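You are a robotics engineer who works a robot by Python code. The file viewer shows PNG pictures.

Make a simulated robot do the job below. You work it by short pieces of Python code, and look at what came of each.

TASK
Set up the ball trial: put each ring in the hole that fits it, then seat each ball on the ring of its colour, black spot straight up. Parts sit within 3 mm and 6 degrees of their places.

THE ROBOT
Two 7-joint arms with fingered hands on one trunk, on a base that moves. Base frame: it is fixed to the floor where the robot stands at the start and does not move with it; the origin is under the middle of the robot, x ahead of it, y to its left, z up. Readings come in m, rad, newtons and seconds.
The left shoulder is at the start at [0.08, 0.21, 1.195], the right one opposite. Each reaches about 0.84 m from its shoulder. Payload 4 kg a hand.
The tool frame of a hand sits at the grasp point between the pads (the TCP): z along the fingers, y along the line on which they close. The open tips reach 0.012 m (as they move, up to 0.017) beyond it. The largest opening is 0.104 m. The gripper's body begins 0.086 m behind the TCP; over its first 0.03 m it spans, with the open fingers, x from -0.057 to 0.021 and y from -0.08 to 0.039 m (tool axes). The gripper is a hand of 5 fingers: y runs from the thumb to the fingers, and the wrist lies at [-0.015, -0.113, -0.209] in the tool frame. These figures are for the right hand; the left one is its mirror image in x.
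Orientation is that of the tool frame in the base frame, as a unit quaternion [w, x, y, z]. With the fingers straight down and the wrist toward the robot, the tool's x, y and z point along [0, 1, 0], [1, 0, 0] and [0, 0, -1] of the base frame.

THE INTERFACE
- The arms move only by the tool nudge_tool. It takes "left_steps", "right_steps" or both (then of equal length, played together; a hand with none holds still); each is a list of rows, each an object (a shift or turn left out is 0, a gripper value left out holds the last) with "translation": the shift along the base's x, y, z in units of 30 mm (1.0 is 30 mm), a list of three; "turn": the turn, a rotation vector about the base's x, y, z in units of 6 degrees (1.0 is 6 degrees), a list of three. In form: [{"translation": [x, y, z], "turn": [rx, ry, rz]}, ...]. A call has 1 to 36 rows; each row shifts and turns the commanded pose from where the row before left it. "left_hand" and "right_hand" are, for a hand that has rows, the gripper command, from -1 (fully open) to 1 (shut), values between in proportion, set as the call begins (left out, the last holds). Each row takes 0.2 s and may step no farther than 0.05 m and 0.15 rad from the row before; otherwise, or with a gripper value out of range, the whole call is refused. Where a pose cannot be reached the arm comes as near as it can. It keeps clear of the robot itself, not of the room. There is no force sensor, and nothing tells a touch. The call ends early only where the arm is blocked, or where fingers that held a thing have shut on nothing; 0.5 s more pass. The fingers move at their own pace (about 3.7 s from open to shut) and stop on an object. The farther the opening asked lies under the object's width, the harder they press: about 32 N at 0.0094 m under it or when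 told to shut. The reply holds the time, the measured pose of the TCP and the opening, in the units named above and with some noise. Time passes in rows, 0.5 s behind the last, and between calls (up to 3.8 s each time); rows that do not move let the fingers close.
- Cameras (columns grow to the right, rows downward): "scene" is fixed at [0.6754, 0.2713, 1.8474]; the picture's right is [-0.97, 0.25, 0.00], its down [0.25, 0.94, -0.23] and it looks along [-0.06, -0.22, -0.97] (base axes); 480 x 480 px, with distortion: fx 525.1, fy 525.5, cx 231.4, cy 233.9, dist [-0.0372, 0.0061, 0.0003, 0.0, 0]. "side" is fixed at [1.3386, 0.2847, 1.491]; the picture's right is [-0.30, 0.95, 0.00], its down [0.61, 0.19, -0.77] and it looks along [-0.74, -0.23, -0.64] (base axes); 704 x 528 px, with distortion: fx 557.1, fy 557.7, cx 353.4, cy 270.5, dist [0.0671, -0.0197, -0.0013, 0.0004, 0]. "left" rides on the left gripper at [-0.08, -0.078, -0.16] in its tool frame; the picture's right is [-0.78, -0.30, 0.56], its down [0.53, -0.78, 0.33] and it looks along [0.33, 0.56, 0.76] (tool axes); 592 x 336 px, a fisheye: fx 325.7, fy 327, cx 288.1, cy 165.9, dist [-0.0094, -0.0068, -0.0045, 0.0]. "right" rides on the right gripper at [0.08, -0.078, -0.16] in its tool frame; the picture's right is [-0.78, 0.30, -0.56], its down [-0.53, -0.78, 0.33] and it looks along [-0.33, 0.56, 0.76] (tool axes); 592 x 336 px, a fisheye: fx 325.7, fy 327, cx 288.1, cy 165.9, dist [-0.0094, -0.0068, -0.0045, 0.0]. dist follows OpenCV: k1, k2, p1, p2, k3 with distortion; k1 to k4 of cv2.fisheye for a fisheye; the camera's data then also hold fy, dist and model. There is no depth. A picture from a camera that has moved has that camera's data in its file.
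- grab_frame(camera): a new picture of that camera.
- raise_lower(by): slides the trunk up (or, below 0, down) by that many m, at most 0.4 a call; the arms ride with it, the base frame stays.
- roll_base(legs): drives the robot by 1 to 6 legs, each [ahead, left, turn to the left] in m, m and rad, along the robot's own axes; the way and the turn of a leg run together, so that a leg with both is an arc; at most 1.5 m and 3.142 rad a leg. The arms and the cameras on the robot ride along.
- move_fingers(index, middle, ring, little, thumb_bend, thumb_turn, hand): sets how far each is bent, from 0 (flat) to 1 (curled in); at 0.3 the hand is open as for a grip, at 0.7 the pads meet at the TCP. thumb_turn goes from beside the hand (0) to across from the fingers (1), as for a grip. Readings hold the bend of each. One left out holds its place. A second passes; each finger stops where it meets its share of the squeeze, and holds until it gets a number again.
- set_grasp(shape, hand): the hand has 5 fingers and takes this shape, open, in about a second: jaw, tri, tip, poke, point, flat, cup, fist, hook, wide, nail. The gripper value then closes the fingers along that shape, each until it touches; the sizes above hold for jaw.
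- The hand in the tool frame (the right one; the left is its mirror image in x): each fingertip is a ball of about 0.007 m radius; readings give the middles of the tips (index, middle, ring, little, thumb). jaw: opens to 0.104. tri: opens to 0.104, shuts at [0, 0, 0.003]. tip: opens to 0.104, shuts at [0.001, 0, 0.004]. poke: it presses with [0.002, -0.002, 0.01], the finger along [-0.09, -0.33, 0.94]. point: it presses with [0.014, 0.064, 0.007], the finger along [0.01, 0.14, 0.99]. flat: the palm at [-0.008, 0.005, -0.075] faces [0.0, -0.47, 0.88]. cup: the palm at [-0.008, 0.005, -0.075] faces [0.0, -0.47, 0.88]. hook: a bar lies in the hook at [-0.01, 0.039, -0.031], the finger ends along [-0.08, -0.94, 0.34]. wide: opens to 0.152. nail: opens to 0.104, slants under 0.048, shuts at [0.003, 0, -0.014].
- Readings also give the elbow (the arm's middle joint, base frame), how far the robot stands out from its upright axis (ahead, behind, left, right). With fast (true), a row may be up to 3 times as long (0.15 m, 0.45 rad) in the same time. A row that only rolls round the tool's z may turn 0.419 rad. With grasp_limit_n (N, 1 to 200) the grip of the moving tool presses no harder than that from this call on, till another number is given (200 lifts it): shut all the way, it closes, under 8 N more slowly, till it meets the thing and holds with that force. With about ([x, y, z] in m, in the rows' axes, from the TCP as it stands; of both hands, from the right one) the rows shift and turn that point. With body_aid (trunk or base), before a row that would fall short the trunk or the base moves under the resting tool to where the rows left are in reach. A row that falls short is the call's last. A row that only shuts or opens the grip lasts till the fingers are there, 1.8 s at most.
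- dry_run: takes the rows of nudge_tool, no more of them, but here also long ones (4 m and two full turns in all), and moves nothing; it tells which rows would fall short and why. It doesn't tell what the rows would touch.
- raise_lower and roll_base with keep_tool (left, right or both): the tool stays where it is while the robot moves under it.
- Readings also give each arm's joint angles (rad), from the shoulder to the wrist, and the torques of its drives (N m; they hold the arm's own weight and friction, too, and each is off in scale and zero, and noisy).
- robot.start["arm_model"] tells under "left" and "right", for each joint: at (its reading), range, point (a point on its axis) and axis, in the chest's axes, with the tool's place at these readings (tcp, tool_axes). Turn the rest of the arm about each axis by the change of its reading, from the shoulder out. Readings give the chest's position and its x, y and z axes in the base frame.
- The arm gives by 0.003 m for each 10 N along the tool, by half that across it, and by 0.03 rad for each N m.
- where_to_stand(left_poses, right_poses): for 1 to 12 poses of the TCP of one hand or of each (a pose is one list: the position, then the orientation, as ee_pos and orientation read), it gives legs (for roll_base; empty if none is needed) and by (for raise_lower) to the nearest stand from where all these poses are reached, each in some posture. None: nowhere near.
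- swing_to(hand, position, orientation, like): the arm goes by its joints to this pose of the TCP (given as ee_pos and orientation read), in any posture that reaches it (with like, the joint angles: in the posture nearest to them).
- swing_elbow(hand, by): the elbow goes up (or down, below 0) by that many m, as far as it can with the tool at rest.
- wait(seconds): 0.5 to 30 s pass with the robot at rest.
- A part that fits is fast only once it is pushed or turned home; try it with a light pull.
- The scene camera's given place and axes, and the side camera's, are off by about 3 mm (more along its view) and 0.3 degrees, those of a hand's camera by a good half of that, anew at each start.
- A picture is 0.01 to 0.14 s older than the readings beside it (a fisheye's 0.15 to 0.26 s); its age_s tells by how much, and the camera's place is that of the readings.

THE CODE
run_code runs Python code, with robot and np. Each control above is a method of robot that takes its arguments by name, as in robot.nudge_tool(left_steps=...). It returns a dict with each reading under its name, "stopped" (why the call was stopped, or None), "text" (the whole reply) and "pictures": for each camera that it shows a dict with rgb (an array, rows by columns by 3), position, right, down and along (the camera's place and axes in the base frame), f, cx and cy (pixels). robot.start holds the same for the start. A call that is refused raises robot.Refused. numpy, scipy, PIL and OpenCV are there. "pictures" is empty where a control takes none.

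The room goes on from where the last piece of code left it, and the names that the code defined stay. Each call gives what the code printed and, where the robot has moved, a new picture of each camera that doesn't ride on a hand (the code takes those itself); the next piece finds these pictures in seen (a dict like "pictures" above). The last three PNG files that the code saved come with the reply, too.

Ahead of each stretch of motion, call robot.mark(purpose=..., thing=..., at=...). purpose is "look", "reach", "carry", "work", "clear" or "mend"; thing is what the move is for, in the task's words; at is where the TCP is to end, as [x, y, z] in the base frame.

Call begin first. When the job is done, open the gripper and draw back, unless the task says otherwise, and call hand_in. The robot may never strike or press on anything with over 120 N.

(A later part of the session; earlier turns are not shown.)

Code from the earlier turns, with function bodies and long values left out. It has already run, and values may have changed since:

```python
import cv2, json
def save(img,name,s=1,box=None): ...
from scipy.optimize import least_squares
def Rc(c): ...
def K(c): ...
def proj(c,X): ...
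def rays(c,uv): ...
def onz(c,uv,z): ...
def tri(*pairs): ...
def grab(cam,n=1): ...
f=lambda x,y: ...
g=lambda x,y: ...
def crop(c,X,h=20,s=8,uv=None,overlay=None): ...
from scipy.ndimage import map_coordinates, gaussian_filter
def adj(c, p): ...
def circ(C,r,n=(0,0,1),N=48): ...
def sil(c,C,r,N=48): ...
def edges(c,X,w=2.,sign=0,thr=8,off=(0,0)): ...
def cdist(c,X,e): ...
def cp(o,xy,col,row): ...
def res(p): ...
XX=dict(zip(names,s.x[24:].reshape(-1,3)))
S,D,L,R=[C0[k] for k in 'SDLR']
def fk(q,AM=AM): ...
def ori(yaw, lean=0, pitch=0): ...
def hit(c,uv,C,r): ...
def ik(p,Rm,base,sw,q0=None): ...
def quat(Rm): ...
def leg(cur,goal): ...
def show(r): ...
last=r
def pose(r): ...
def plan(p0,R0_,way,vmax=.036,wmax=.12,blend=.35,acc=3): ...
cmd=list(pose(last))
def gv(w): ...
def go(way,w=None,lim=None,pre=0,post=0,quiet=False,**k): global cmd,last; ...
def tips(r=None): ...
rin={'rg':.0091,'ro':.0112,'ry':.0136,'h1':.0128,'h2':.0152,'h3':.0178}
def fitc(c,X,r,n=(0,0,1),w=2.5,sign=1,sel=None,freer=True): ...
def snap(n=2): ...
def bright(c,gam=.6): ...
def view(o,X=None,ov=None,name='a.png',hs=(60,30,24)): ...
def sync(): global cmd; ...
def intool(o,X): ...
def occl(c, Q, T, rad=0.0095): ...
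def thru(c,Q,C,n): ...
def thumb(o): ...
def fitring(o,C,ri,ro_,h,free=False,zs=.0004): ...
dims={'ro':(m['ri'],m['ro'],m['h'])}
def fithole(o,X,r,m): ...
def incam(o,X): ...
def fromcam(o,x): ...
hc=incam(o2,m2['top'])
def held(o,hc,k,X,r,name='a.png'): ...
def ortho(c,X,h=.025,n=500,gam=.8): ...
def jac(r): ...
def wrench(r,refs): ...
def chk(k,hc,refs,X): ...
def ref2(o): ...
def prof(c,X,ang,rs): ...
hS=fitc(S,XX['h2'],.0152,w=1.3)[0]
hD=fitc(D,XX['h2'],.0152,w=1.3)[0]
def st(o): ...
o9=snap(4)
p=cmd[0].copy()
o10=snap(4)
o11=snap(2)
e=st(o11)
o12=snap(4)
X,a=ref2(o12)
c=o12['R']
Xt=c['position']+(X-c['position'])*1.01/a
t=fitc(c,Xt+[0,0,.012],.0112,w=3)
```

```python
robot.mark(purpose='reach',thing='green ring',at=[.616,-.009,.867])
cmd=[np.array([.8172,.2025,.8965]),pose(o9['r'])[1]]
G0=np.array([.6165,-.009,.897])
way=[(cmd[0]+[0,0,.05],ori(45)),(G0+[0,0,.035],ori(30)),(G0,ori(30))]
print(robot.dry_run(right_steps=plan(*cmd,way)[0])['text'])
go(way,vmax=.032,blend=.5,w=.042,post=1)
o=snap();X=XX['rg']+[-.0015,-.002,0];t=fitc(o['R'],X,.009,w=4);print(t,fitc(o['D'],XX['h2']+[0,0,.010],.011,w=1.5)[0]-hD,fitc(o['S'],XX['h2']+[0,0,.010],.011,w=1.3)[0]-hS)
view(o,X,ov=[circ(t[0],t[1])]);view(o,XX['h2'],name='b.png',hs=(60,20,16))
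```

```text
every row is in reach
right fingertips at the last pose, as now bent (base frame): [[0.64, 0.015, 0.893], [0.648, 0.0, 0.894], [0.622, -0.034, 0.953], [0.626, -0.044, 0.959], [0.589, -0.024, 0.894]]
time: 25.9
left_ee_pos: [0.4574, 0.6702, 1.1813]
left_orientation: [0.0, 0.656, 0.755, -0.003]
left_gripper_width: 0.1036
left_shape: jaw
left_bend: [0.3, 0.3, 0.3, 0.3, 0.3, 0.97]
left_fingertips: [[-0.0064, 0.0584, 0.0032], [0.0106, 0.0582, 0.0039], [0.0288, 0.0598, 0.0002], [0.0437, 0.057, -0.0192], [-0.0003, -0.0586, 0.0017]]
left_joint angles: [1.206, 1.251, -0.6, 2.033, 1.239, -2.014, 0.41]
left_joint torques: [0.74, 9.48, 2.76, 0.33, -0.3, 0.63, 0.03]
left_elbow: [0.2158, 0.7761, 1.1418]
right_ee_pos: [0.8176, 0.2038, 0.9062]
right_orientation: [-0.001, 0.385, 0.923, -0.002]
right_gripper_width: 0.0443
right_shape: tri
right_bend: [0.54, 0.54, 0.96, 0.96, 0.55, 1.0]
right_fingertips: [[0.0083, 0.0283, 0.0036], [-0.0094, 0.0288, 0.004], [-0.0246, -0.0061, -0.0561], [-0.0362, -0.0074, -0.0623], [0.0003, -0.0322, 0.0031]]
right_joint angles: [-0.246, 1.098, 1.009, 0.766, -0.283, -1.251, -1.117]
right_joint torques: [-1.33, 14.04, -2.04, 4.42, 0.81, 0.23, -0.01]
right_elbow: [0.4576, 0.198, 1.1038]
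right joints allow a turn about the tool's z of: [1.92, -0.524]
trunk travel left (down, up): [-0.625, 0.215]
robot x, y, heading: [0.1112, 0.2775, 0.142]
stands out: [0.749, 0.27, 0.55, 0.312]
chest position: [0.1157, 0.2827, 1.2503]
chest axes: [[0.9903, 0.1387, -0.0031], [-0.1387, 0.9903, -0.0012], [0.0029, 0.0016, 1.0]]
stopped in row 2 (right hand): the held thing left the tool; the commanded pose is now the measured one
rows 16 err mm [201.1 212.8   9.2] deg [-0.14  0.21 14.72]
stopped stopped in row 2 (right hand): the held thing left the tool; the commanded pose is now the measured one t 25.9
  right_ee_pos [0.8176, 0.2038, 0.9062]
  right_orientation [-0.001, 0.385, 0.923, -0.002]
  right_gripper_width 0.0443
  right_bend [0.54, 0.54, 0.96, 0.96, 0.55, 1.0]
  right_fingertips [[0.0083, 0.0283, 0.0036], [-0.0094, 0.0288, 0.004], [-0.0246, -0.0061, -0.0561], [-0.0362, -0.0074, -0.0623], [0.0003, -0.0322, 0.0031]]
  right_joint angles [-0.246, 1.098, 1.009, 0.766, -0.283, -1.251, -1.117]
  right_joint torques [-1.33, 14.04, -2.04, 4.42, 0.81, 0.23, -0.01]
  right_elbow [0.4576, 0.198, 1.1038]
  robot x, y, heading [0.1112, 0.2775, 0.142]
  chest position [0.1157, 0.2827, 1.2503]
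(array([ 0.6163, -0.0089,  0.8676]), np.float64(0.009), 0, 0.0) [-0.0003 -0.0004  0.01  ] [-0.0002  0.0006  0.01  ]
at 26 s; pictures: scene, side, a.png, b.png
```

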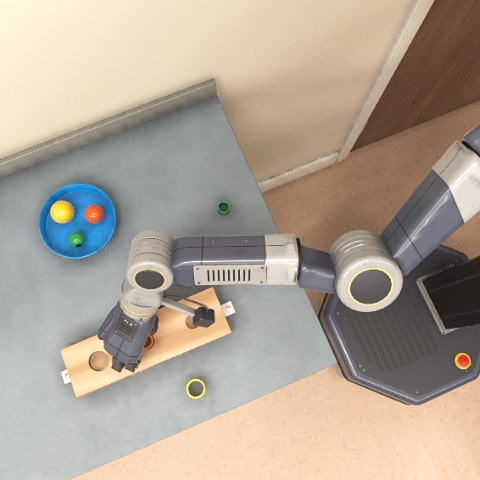

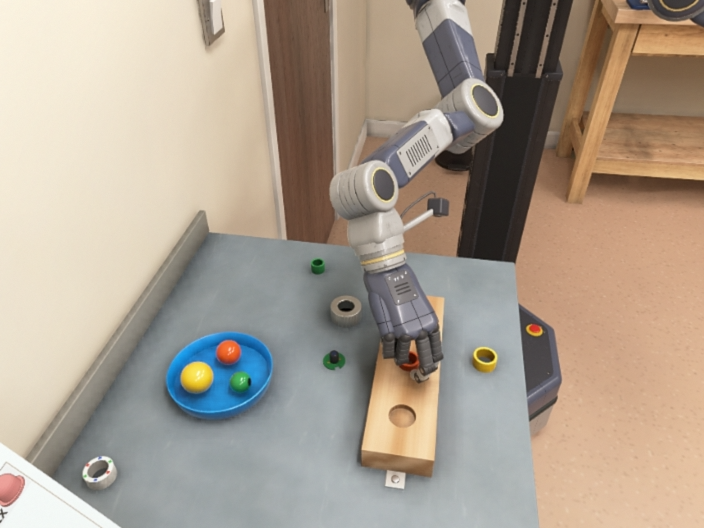

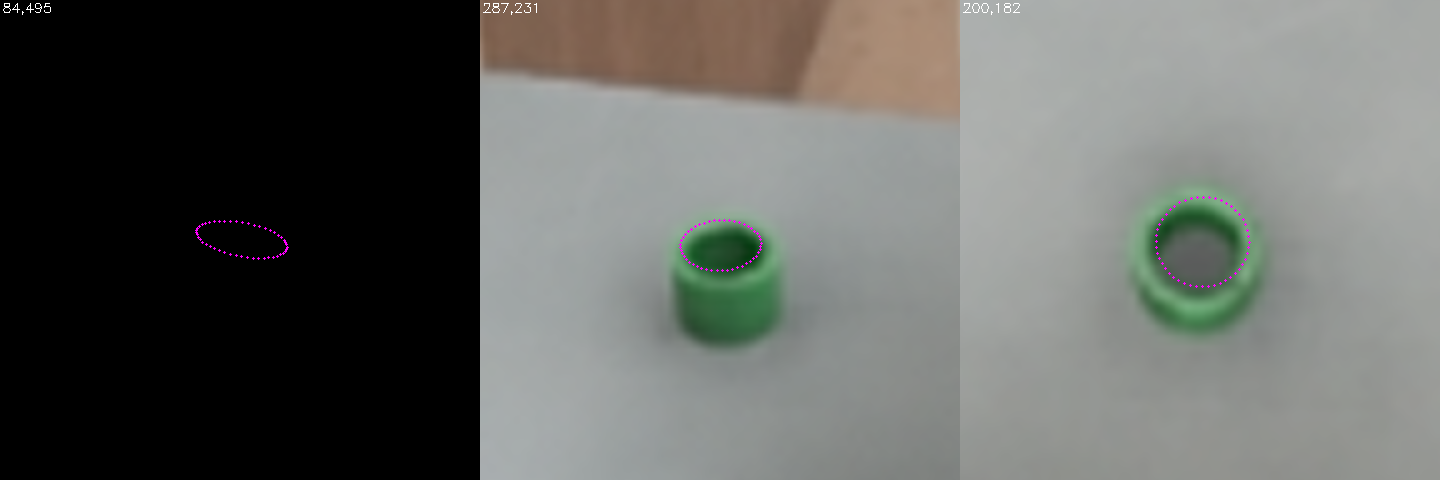

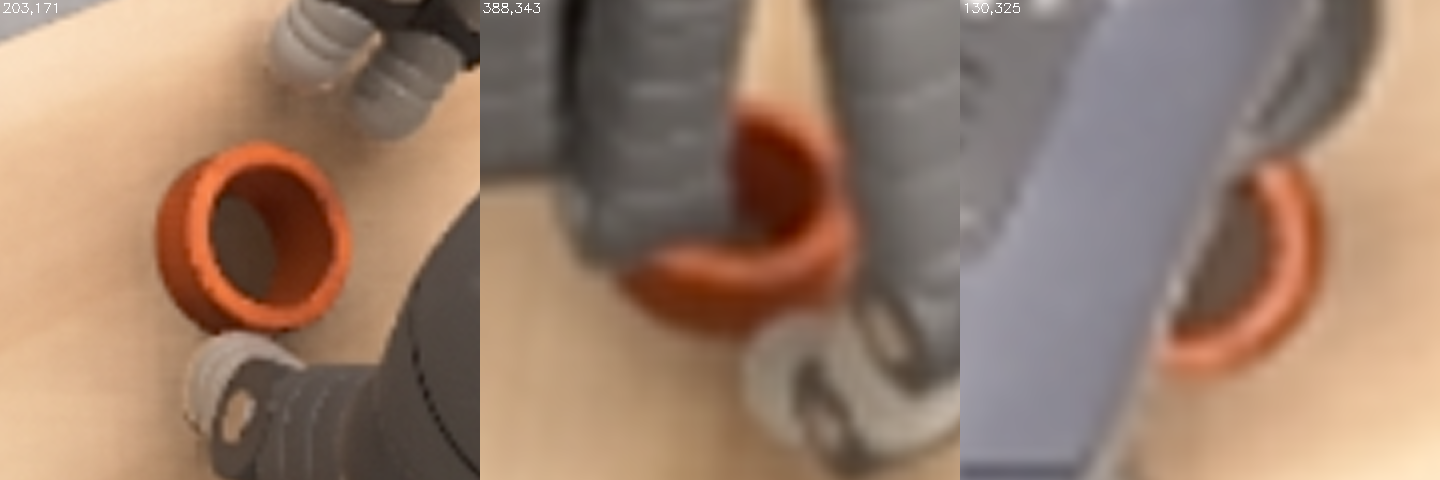

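```python
way=[(cmd[0]+[0,0,.04],ori(45)),(G0+[0,0,.035],ori(30)),(G0,ori(30))]
go(way,vmax=.032,blend=.5,post=1)
o=snap();X=XX['rg']+[-.0015,-.002,0];t=fitc(o['R'],X,.009,w=4);print(t,fitc(o['D'],XX['h2']+[0,0,.010],.011,w=1.5)[0]-hD,fitc(o['S'],XX['h2']+[0,0,.010],.011,w=1.3)[0]-hS)
view(o,X,ov=[circ(t[0],t[1])]);view(o,XX['h2'],name='b.png',hs=(60,20,16))
```

```text
rows 16 err mm [-2.2 -0.7 -0.5] deg [ 0.26 -0.02  0.25]
stopped None t 29.3
  right_ee_pos [0.6143, -0.0097, 0.8965]
  right_orientation [-0.001, 0.498, 0.867, 0.002]
  right_gripper_width 0.0436
  right_bend [0.54, 0.54, 0.95, 0.96, 0.53, 1.0]
  right_fingertips [[0.0083, 0.0283, 0.0036], [-0.0094, 0.0288, 0.004], [-0.0247, -0.0073, -0.0565], [-0.0362, -0.0074, -0.0623], [0.0001, -0.0289, 0.0034]]
  right_joint angles [-0.246, 0.71, 1.307, 1.669, -0.04, -1.772, -1.424]
  right_joint torques [-1.51, 8.01, -2.4, 4.46, 1.04, 0.15, -0.04]
  right_elbow [0.3905, 0.1721, 1.0171]
  robot x, y, heading [0.1112, 0.2775, 0.142]
  chest position [0.1139, 0.2831, 1.2494]
(array([ 0.6137, -0.0082,  0.8676]), np.float64(0.009243385774140255), 48, 0.19) [-0.0002  0.0001  0.01  ] [0.0001 0.0003 0.01  ]
at 29 s; pictures: scene, side, a.png, b.png
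```

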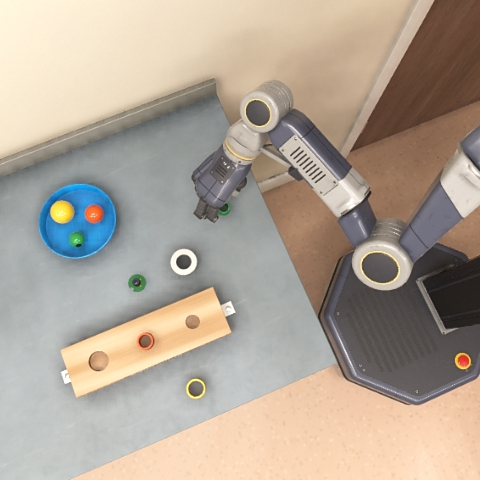

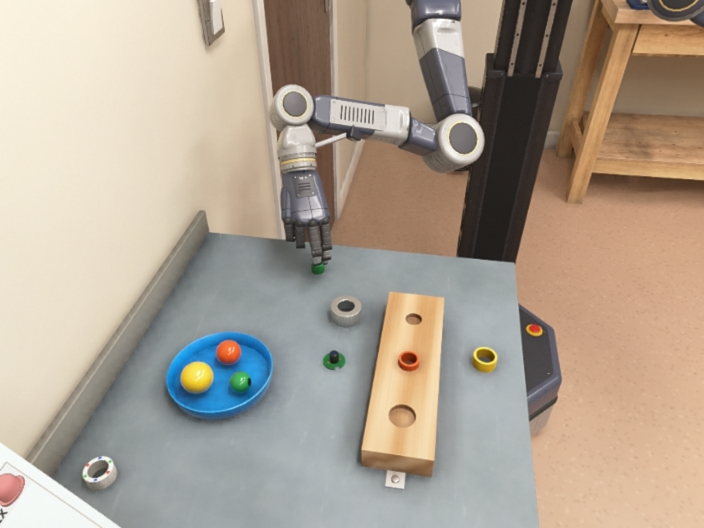

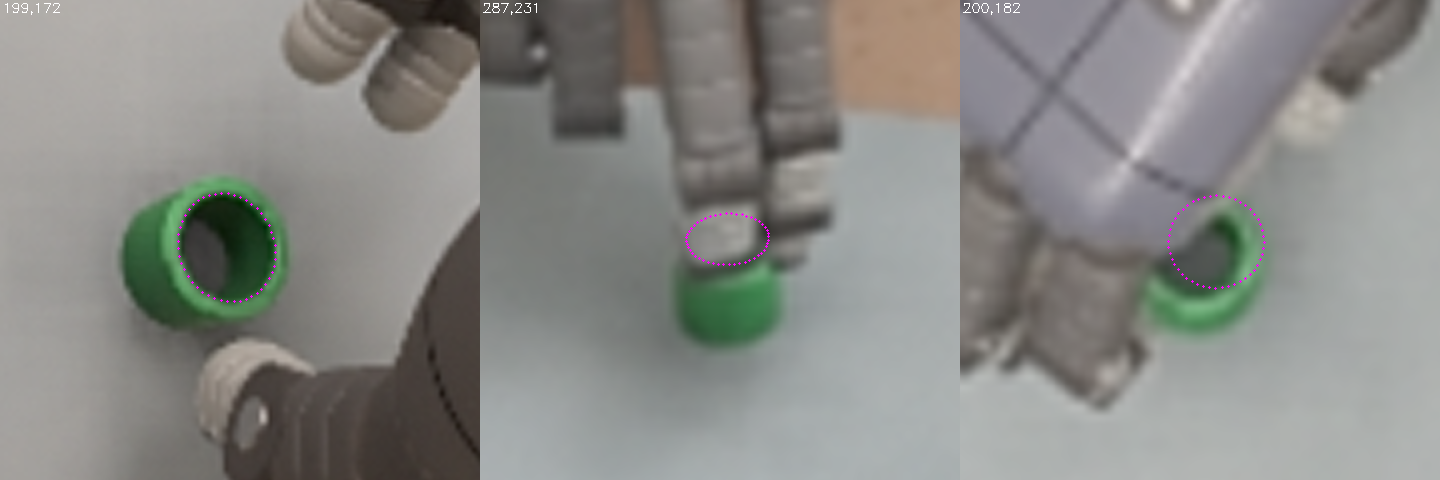

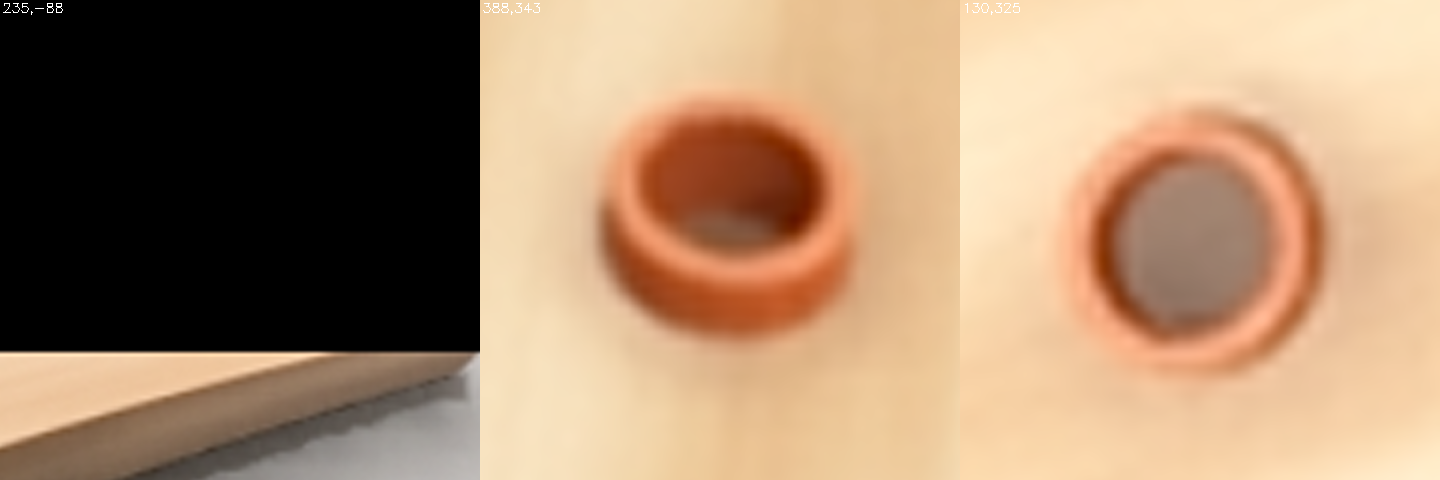

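```python
hc_o=hc.copy()
d=t[0]-fromcam(o,hc_o);print(d, .8672-last['right_ee_pos'][2])
d[2]=(d[2]+.001+.8670-last['right_ee_pos'][2])/2
cmd[0]=np.array(last['right_ee_pos'])
go([(cmd[0]+d,cmd[1])],vmax=.015,acc=2,quiet=True,post=1);print(last['right_ee_pos'])
g1=snap();m,Qs=fitring(g1,t[0],.0091,.0122,.018,free=True,zs=1e-5);print(m,(incam(g1,m['top'])-hc_o)*1e3);dims['rg']=(m['ri'],m['ro'],m['h'])
go([],w=0,lim=10,post=1)
g2=snap();m2,_=fitring(g2,m['top'],*dims['rg'],zs=1e-6);print(m2);hc=incam(g2,m2['top'])
view(g1);view(g2,name='b.png')
```

```text
[-0.0009 -0.0003 -0.0294] -0.029299999999999993
rows 5 err mm [ 1.  -1.3  1.3] deg [ 0.26 -0.02  0.25]
[0.6144, -0.0113, 0.8688]
{'top': array([ 0.6147, -0.0082,  0.8676]), 'bot': array([ 0.6147, -0.0082,  0.8499]), 'tilt': array([0.0001, 0.0001]), 'ri': np.float64(0.009262059543915221), 'ro': np.float64(0.01195241608308372), 'h': np.float64(0.01776401963429902), 'n': [71, 31, 33, 13], 'res': 0.2} [-0.7495  0.328   1.3045]
rows 1 err mm [ 0.9 -1.4  1.6] deg [ 0.2  -0.11  0.25]
stopped None t 32.2
  right_ee_pos [0.6143, -0.0114, 0.8691]
  right_orientation [0.0, 0.498, 0.867, 0.002]
  right_gripper_width 0.0182
  right_bend [0.65, 0.64, 0.99, 1.0, 0.62, 1.0]
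  right_fingertips [[0.0087, 0.014, 0.0031], [-0.0083, 0.0149, 0.0039], [-0.0248, -0.0066, -0.0608], [-0.0362, -0.0072, -0.067], [0.0003, -0.019, 0.0033]]
  right_joint angles [-0.267, 0.656, 1.346, 1.621, 0.007, -1.698, -1.44]
  right_joint torques [-1.16, 7.68, -2.52, 4.6, 0.95, 0.07, -0.03]
  right_elbow [0.3776, 0.1736, 1.0094]
  robot x, y, heading [0.1112, 0.2775, 0.142]
  chest position [0.1138, 0.2831, 1.2494]
{'top': array([ 0.6154, -0.0096,  0.8676]), 'bot': array([ 0.615 , -0.0095,  0.8499]), 'tilt': array([ 1.3094, -0.4246]), 'ri': np.float64(0.009262241209040763), 'ro': np.float64(0.011952542384994663), 'h': np.float64(0.01776405667256963), 'n': [71, 28, 23, 9], 'res': 0.22}
at 32 s; pictures: scene, side, a.png, b.png
```

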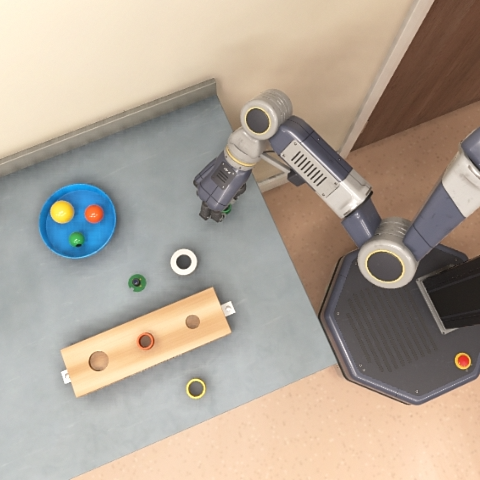

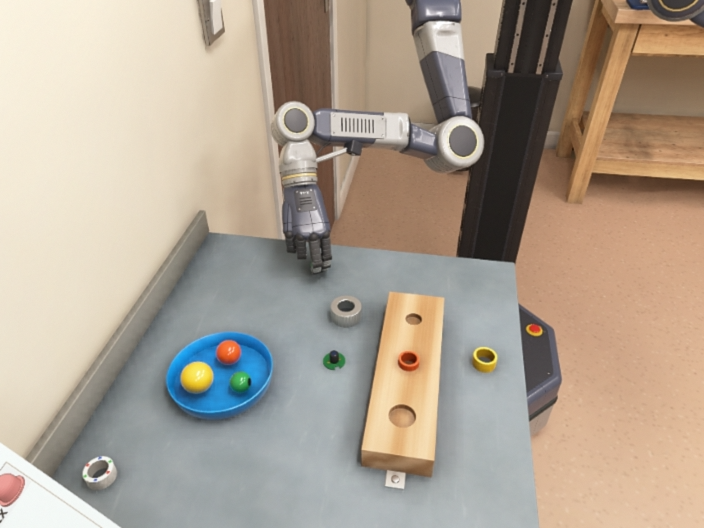

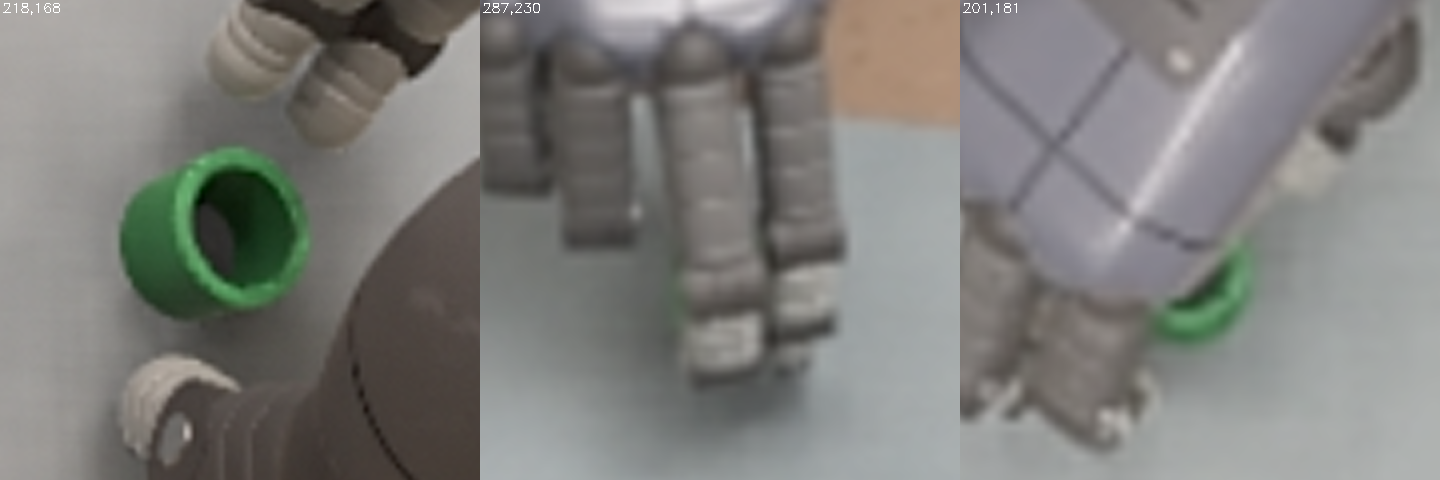

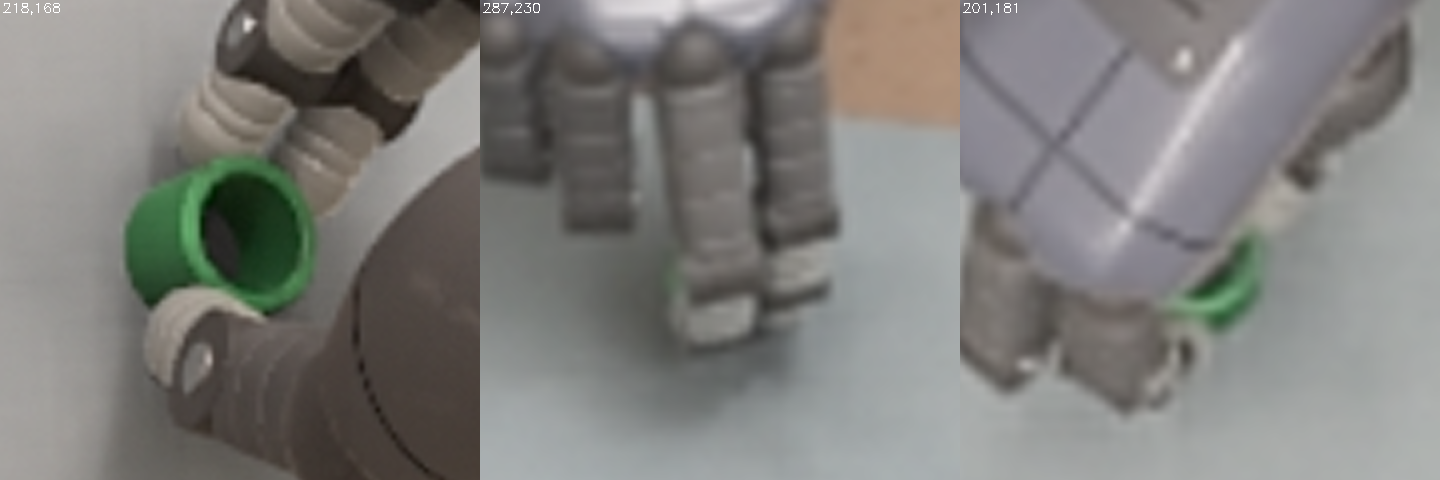

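```python
robot.mark(purpose='carry',thing='green ring',at=[.725,.190,.902])
sync();Rh=ori(55);off=intool(g2,m2['bot']);print(off)
H=np.array([.7248,.1905,.8865+.0075])-Rh@off
way=[(cmd[0]+[0,0,.075],ori(30)),(H+[0,0,.028],Rh),(H,Rh)]
print(robot.dry_run(right_steps=plan(*cmd,way)[0])['text'])
go(way,vmax=.03,blend=.6,post=1)
g3=snap(4)
def fitring(o,C,ri,ro_,h,free=False,zs=None):
    c=o['R'];p0=np.r_[C,0,0,ri,ro_,h];idx=[0,1,5,6,7] if free else [0,1,3,4];p=p0.copy()
    def full(x): q=p0.copy();q[idx]=x;return q
    def cur(p,N):
        n=np.array([p[3],p[4],1]);n/=np.linalg.norm(n);B=p[:3]-n*p[7]
        return [circ(p[:3],p[5],n,N),circ(p[:3],p[6],n,N),circ(B,p[6],n,N),circ(B,p[5],n,N)],n,B
    for it in range(5):
        Qs,n,B=cur(p,72);d=c['position']-p[:3];d-=n*(d@n);d/=np.linalg.norm(d);E=[]
        for j,Q in enumerate(Qs):
            e,ok=edges(c,Q,[2.2,1.8,1.5,1.2,1.][it],thr=6,sign=1 if j==0 else 0);a=(Q-Q.mean(0))@d/np.linalg.norm(Q[0]-Q.mean(0))
            ok&=~occl(c,Q,thumb(o))
            if j==1: ok&=a<-.1
            if j==2: ok&=a>.15
            if j==3: ok&=thru(c,Q,p[:3],n)<p[5]-.001
            E.append(e[ok])
        q=least_squares(lambda x:np.concatenate([cdist(c,Q,e) for Q,e in zip(cur(full(x),144)[0],E) if len(e)]),p[idx],x_scale=np.r_[[.001]*3,.05,.05,[.001]*3][idx],loss='soft_l1',f_scale=.4);p=full(q.x)
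    Qs,n,B=cur(p,40)
    return dict(top=p[:3],bot=B,tilt=np.degrees(p[3:5]),ri=p[5],ro=p[6],h=p[7],n=[len(e) for e in E],res=round(float(np.median(np.abs(q.fun))),2)),Qs
def multi(o,m,X,hn,name='b.png'):
    hS_=fitc(S,XX[hn],rin[hn],w=1.3)[0];hD_=fitc(D,XX[hn],rin[hn],w=1.3)[0];rel=m['top']-X;relb=m['bot']-X
    save(np.hstack([crop(bright(o[k]),h+rel-[0,0,.008],16,20,overlay=[circ(h+rel,m['ri']),circ(h+rel,m['ro']),circ(h+relb,m['ro'])]) for k,h in (('S',hS_),('D',hD_))]),name)
m3,hh=held(g3,hc,'rg',[.7245,.1905,.8865],.0128);multi(g3,m3,hh[0],'h1')
save(g3['R']['rgb'],'c.png',2)
```

```text
[0.0013 0.0015 0.0192]
every row is in reach
right fingertips at the last pose, as now bent (base frame): [[0.726, 0.207, 0.908], [0.741, 0.198, 0.908], [0.741, 0.171, 0.973], [0.751, 0.164, 0.979], [0.715, 0.176, 0.909]]
rows 16 err mm [ 0.6  3.5 -0.4] deg [-0.07  0.14 -0.38]
stopped None t 35.6
  right_ee_pos [0.7256, 0.1921, 0.9128]
  right_orientation [-0.001, 0.304, 0.953, -0.001]
  right_gripper_width 0.0187
  right_bend [0.65, 0.64, 1.0, 1.0, 0.61, 1.0]
  right_fingertips [[0.0083, 0.0137, 0.0041], [-0.009, 0.0146, 0.0042], [-0.0244, -0.0042, -0.0661], [-0.0379, -0.0059, -0.0698], [0.0003, -0.019, 0.0033]]
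  right_joint angles [-0.421, 0.92, 1.054, 1.229, -0.148, -1.587, -1.314]
  right_joint torques [-1.35, 11.55, -2.52, 4.52, 0.97, 0.18, -0.08]
  right_elbow [0.4057, 0.2252, 1.0602]
  robot x, y, heading [0.1112, 0.2775, 0.142]
  chest position [0.1142, 0.2836, 1.2498]
{'top': array([0.7271, 0.1915, 0.9124]), 'bot': array([0.7269, 0.1915, 0.8946]), 'tilt': array([ 0.5814, -0.0313]), 'n': [59, 33, 17, 19], 'res': 0.28} slip [ 0.11 -0.37  0.  ]
hole (array([0.7253, 0.1904, 0.8865]), np.float64(0.012897164832773603), 23, 0.12) hole-bottom mm [-1.61 -1.04 -8.15]
at 36 s; pictures: scene, side, a.png, b.png, c.png
```

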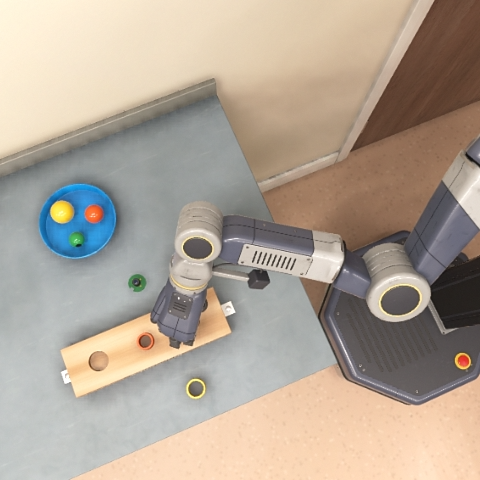

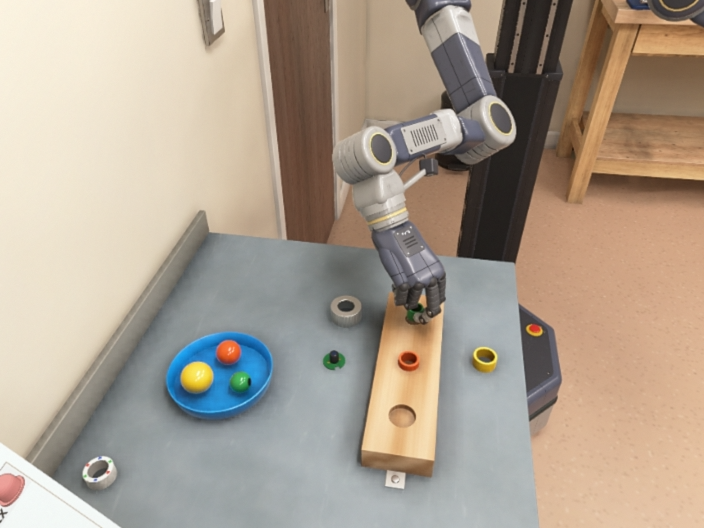

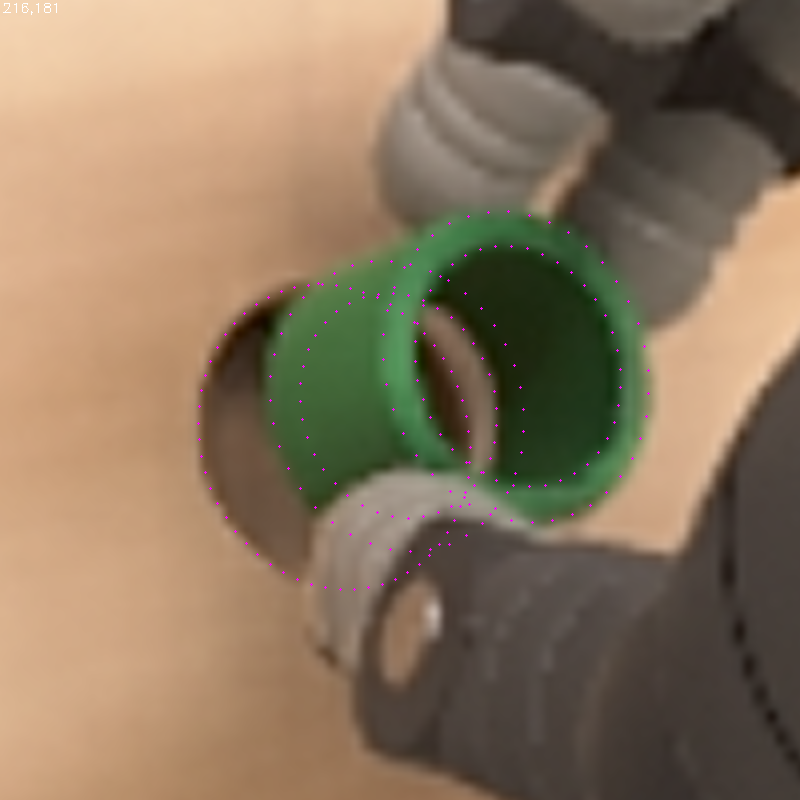

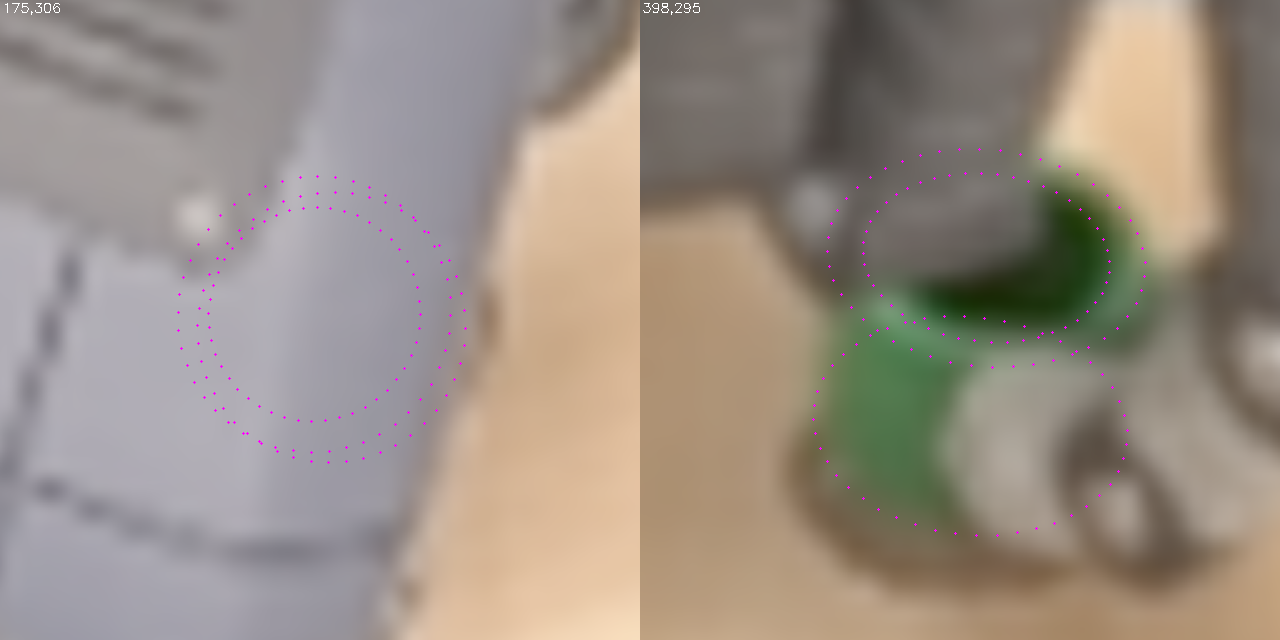

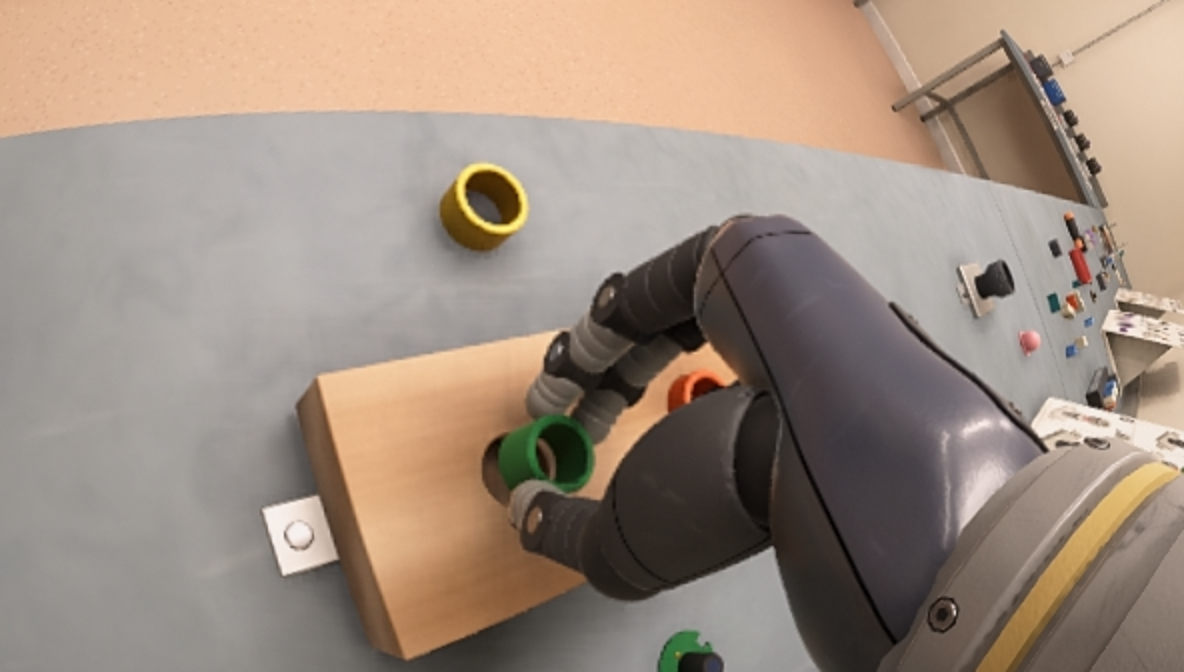

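```python
bu=(XX['h3']-XX['h1'])/np.linalg.norm(XX['h3']-XX['h1']);bv=np.array([-bu[1],bu[0],0])
def edgeoff(c,P,n,w=.004):
    s=np.arange(-w,w,.00005);Q=P[:,None]+s[None,:,None]*n;u=proj(c,Q.reshape(-1,3))
    I=np.stack([map_coordinates(c['rgbf'][...,k],[u[:,1],u[:,0]],order=3) for k in range(3)],-1).reshape(len(P),len(s),3).mean(0)
    G=np.linalg.norm(I[16:]-I[:-16],axis=1);return s[8:-8][G.argmax()]
def boardref(c,X):
    t=np.linspace(-1,1,40)[:,None]
    return np.array([-.056+edgeoff(c,X-.056*bu+t*.03*bv,bu),.044+edgeoff(c,X+.044*bv+(t*.02-.01)*bu,bv),-.044+edgeoff(c,X-.044*bv+(t*.02-.02)*bu,bv)])
b3=boardref(g3['R'],hh[0]);X3=hh[0].copy();print(b3)
def hole1(o):
    b=boardref(o['R'],X3);sc=(b[1]-b[2])/(b3[1]-b3[2]);return X3+bu*(b[0]-b3[0]*sc)+bv*((b[1]+b[2])/2-(b3[1]+b3[2])/2*sc),sc
def st1(o):
    X,sc=hole1(o);c=o['R'];Xt=c['position']+(X-c['position'])/sc;m,Qs=fitring(o,fromcam(o,hc),*dims['rg'])
    print('sc',sc,'bot rel',(m['bot']-Xt)*1e3,'unscaled',(m['bot']-X)*1e3,'tilt',m['tilt'],'F',wrench(last,[g3['r']])[:3],last['right_ee_pos'])
    save(crop(bright(c,.75),m['bot'],40,8,overlay=Qs+[circ(X,.0128)]),'a.png');multi(o,m,Xt,'h1');return m['bot']-Xt
sync();go([(cmd[0]+[-.0016,-.0011,-.0062],cmd[1])],vmax=.004,acc=1,quiet=True,post=1)
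g4=snap(4);e=st1(g4)
```

```text
[-0.0573  0.0445 -0.0444]
rows 4 err mm [-0.2 -0.1 -0.4] deg [0. 0. 0.]
sc 0.9865016872890889 bot rel [0.0302 0.1284 1.5683] unscaled [ 1.5218  0.3497 -0.8912] tilt [ 1.4898 -0.2336] F [-0.2547 -0.0632  0.2741] [0.7238, 0.1909, 0.9062]
at 37 s; pictures: scene, side, a.png, b.png
```

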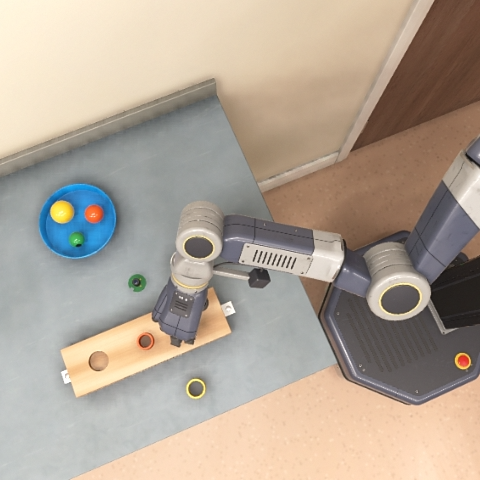

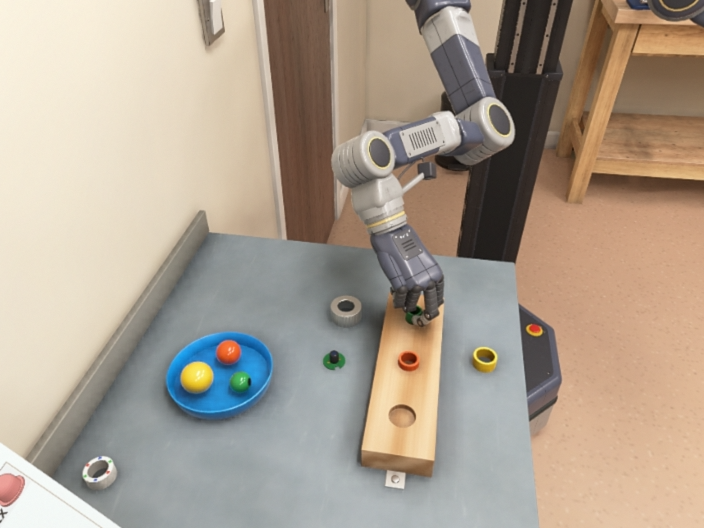

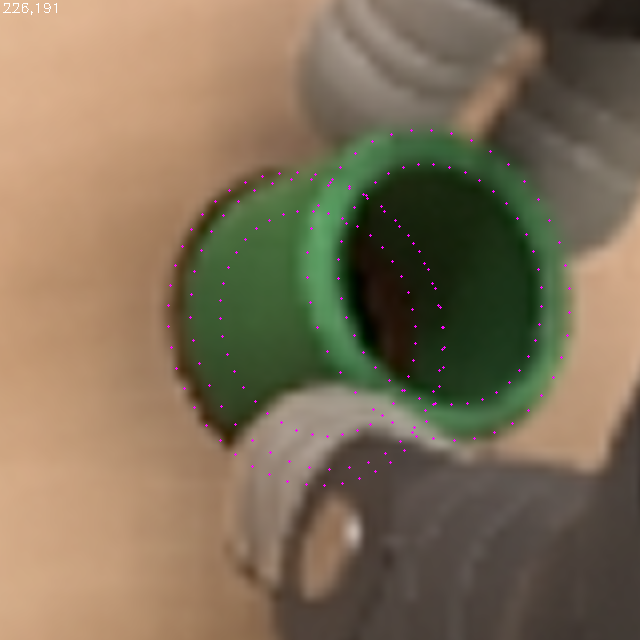

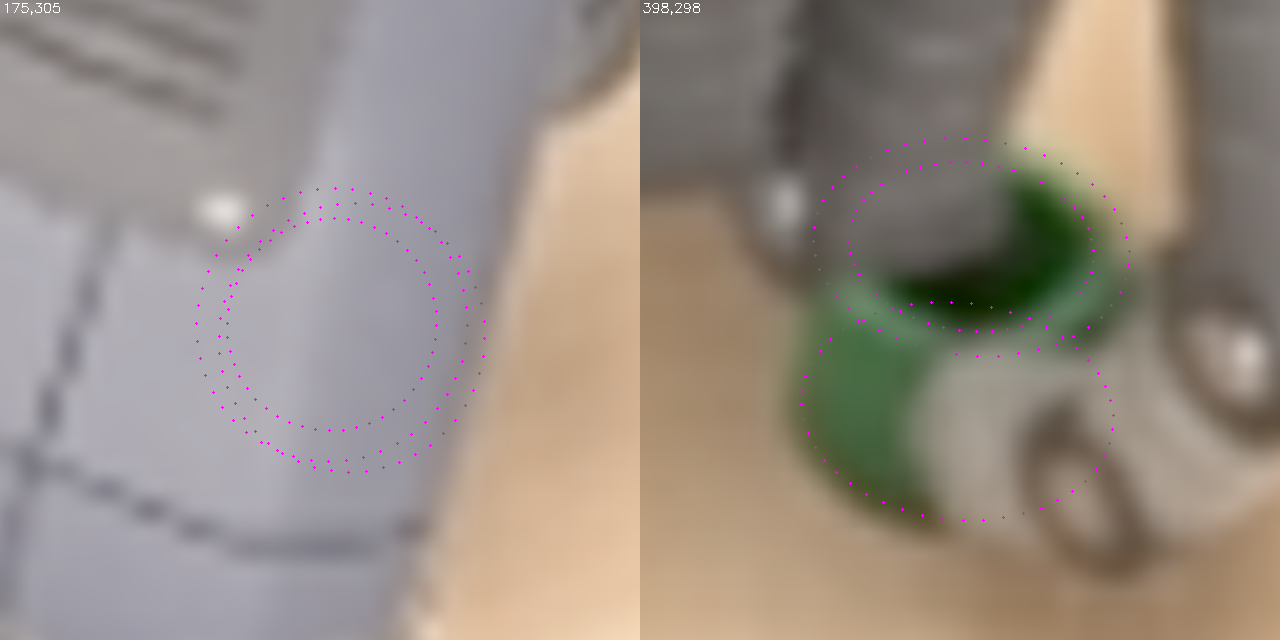

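```python
go([(cmd[0]+[.0,-.0001,-.0058],cmd[1])],vmax=.002,acc=1,quiet=True,post=1)
g5=snap(4);e=st1(g5)
```

```text
rows 5 err mm [-0.1 -1.2  3.2] deg [-0.07 -0.22 -0.14]
sc 1.0028121484814396 bot rel [ 0.6746  0.691  -2.23  ] unscaled [ 0.3602  0.6426 -1.7302] tilt [3.5911 0.3443] F [0.3425 1.4582 6.6341] [0.7239, 0.1897, 0.904]
at 38 s; pictures: scene, side, a.png, b.png
```

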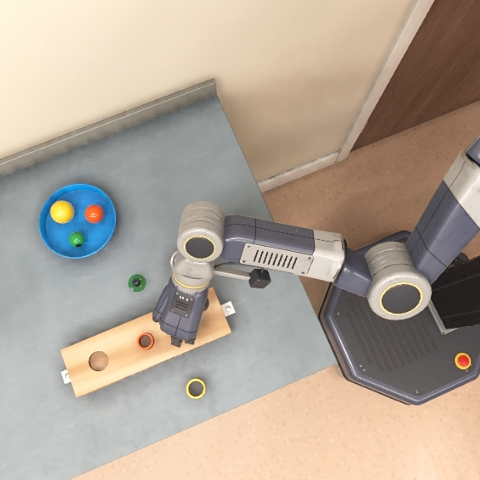

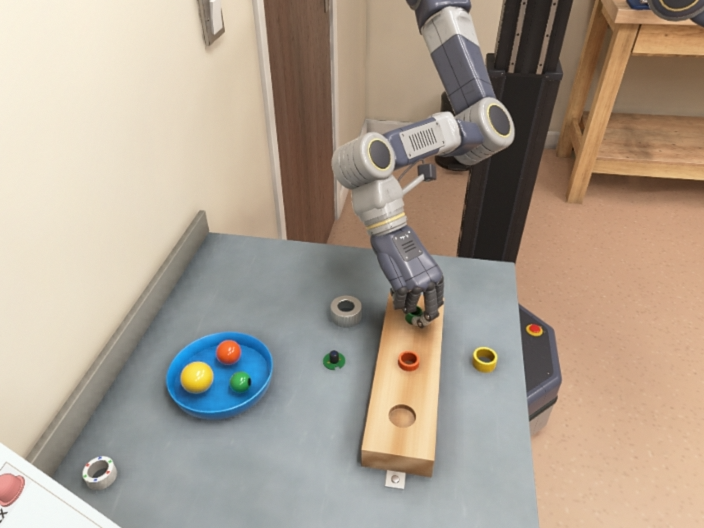

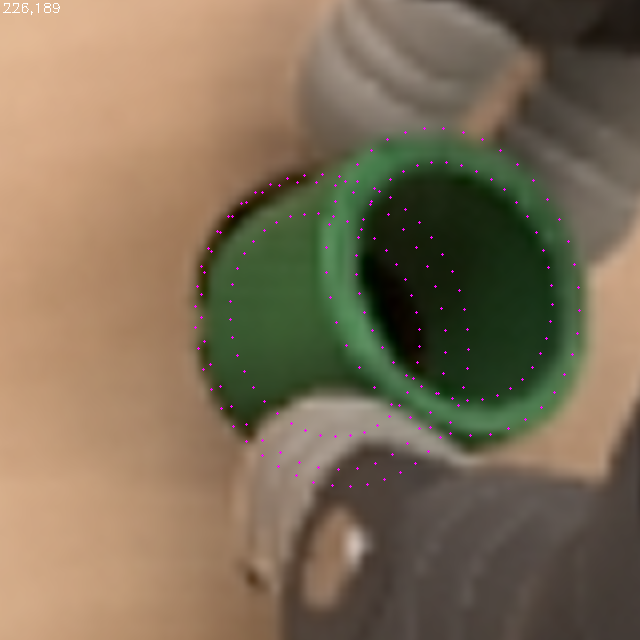

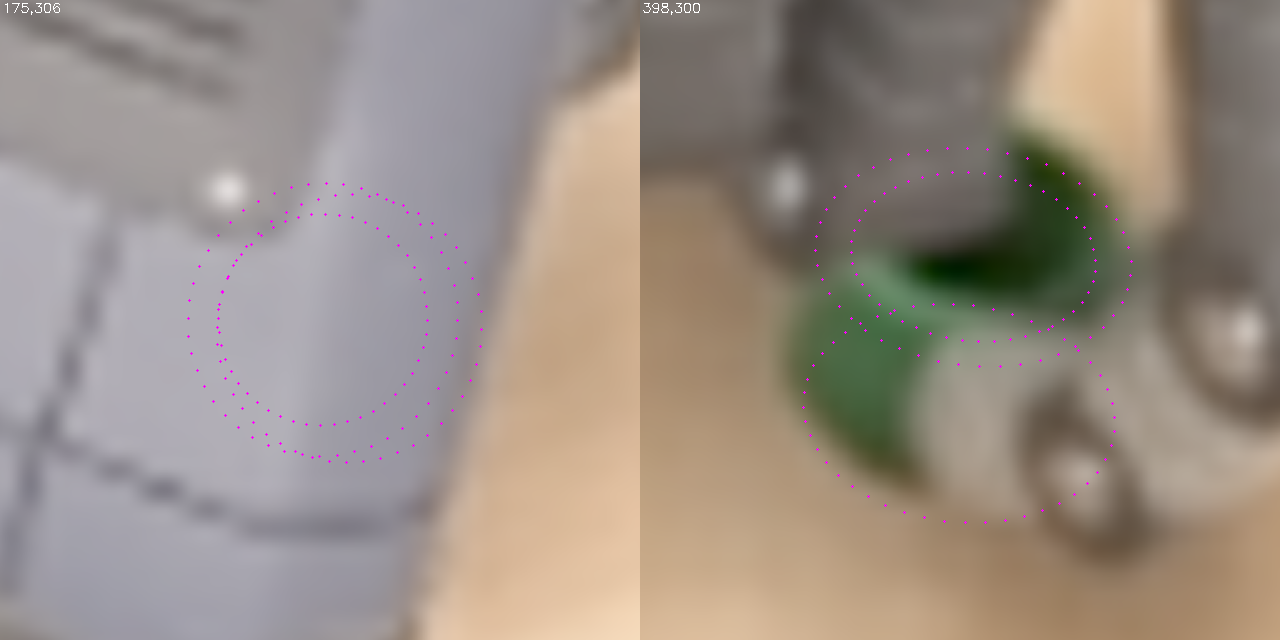

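```python
g5=snap(10);hD1=fitc(D,XX['h1'],.0126,w=1.3)[0]
def panel(os_,href,hd,r,h=.018):
    a=[];b=[];k=230/h
    for o in os_:
        X,sc=href(o);im=ortho(o['R'],X,h,460,.55);im2=ortho(o['D'],hd,h,460,.55)
        for t in np.arange(0,6.28,.1309):
            for i in (im,im2): cv2.circle(i,(int(230+k*r*np.cos(t)),int(230+k*r*np.sin(t))),1,(255,0,255),-1)
        a.append(im);b.append(im2)
    save(np.vstack([np.hstack(a),np.hstack(b)]),'a.png')
panel([g3,g4,g5],hole1,hD1,.0128)
print(wrench(last,[g3['r'],g4['r']]))
```

```text
[ 0.4705  1.4907  6.4943  0.0227 -0.0811  0.0177]
at 38 s; pictures: a.png
```

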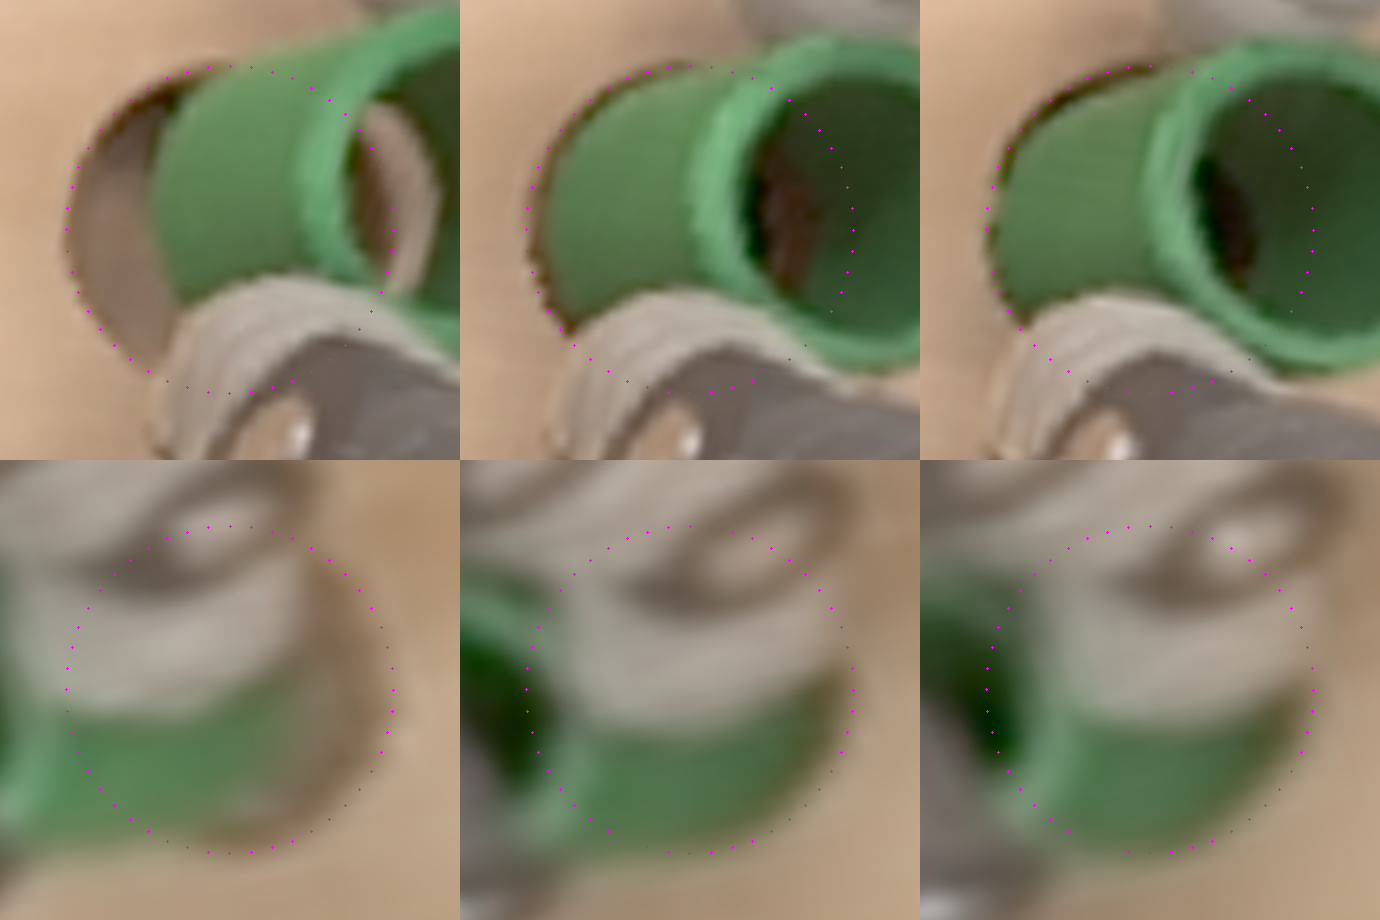

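```python
p=cmd[0].copy()
go([(p+[0,.0003,.0042],cmd[1]),(p+[.0001,.0011,.0046],cmd[1])],vmax=.003,acc=1,quiet=True,post=1)
g6=snap(8);e=st1(g6);panel([g4,g5,g6],hole1,hD1,.0128)
```

```text
rows 4 err mm [-0.3 -1.6  0.2] deg [-0.14 -0.07  0.  ]
sc 1.001687289088864 bot rel [ 0.15   -0.8583 -0.7193] unscaled [-0.038  -0.8876 -0.4162] tilt [1.5208 2.6598] F [0.4702 0.1582 0.9208] [0.7238, 0.1904, 0.9056]
at 39 s; pictures: scene, side, b.png, a.png
```

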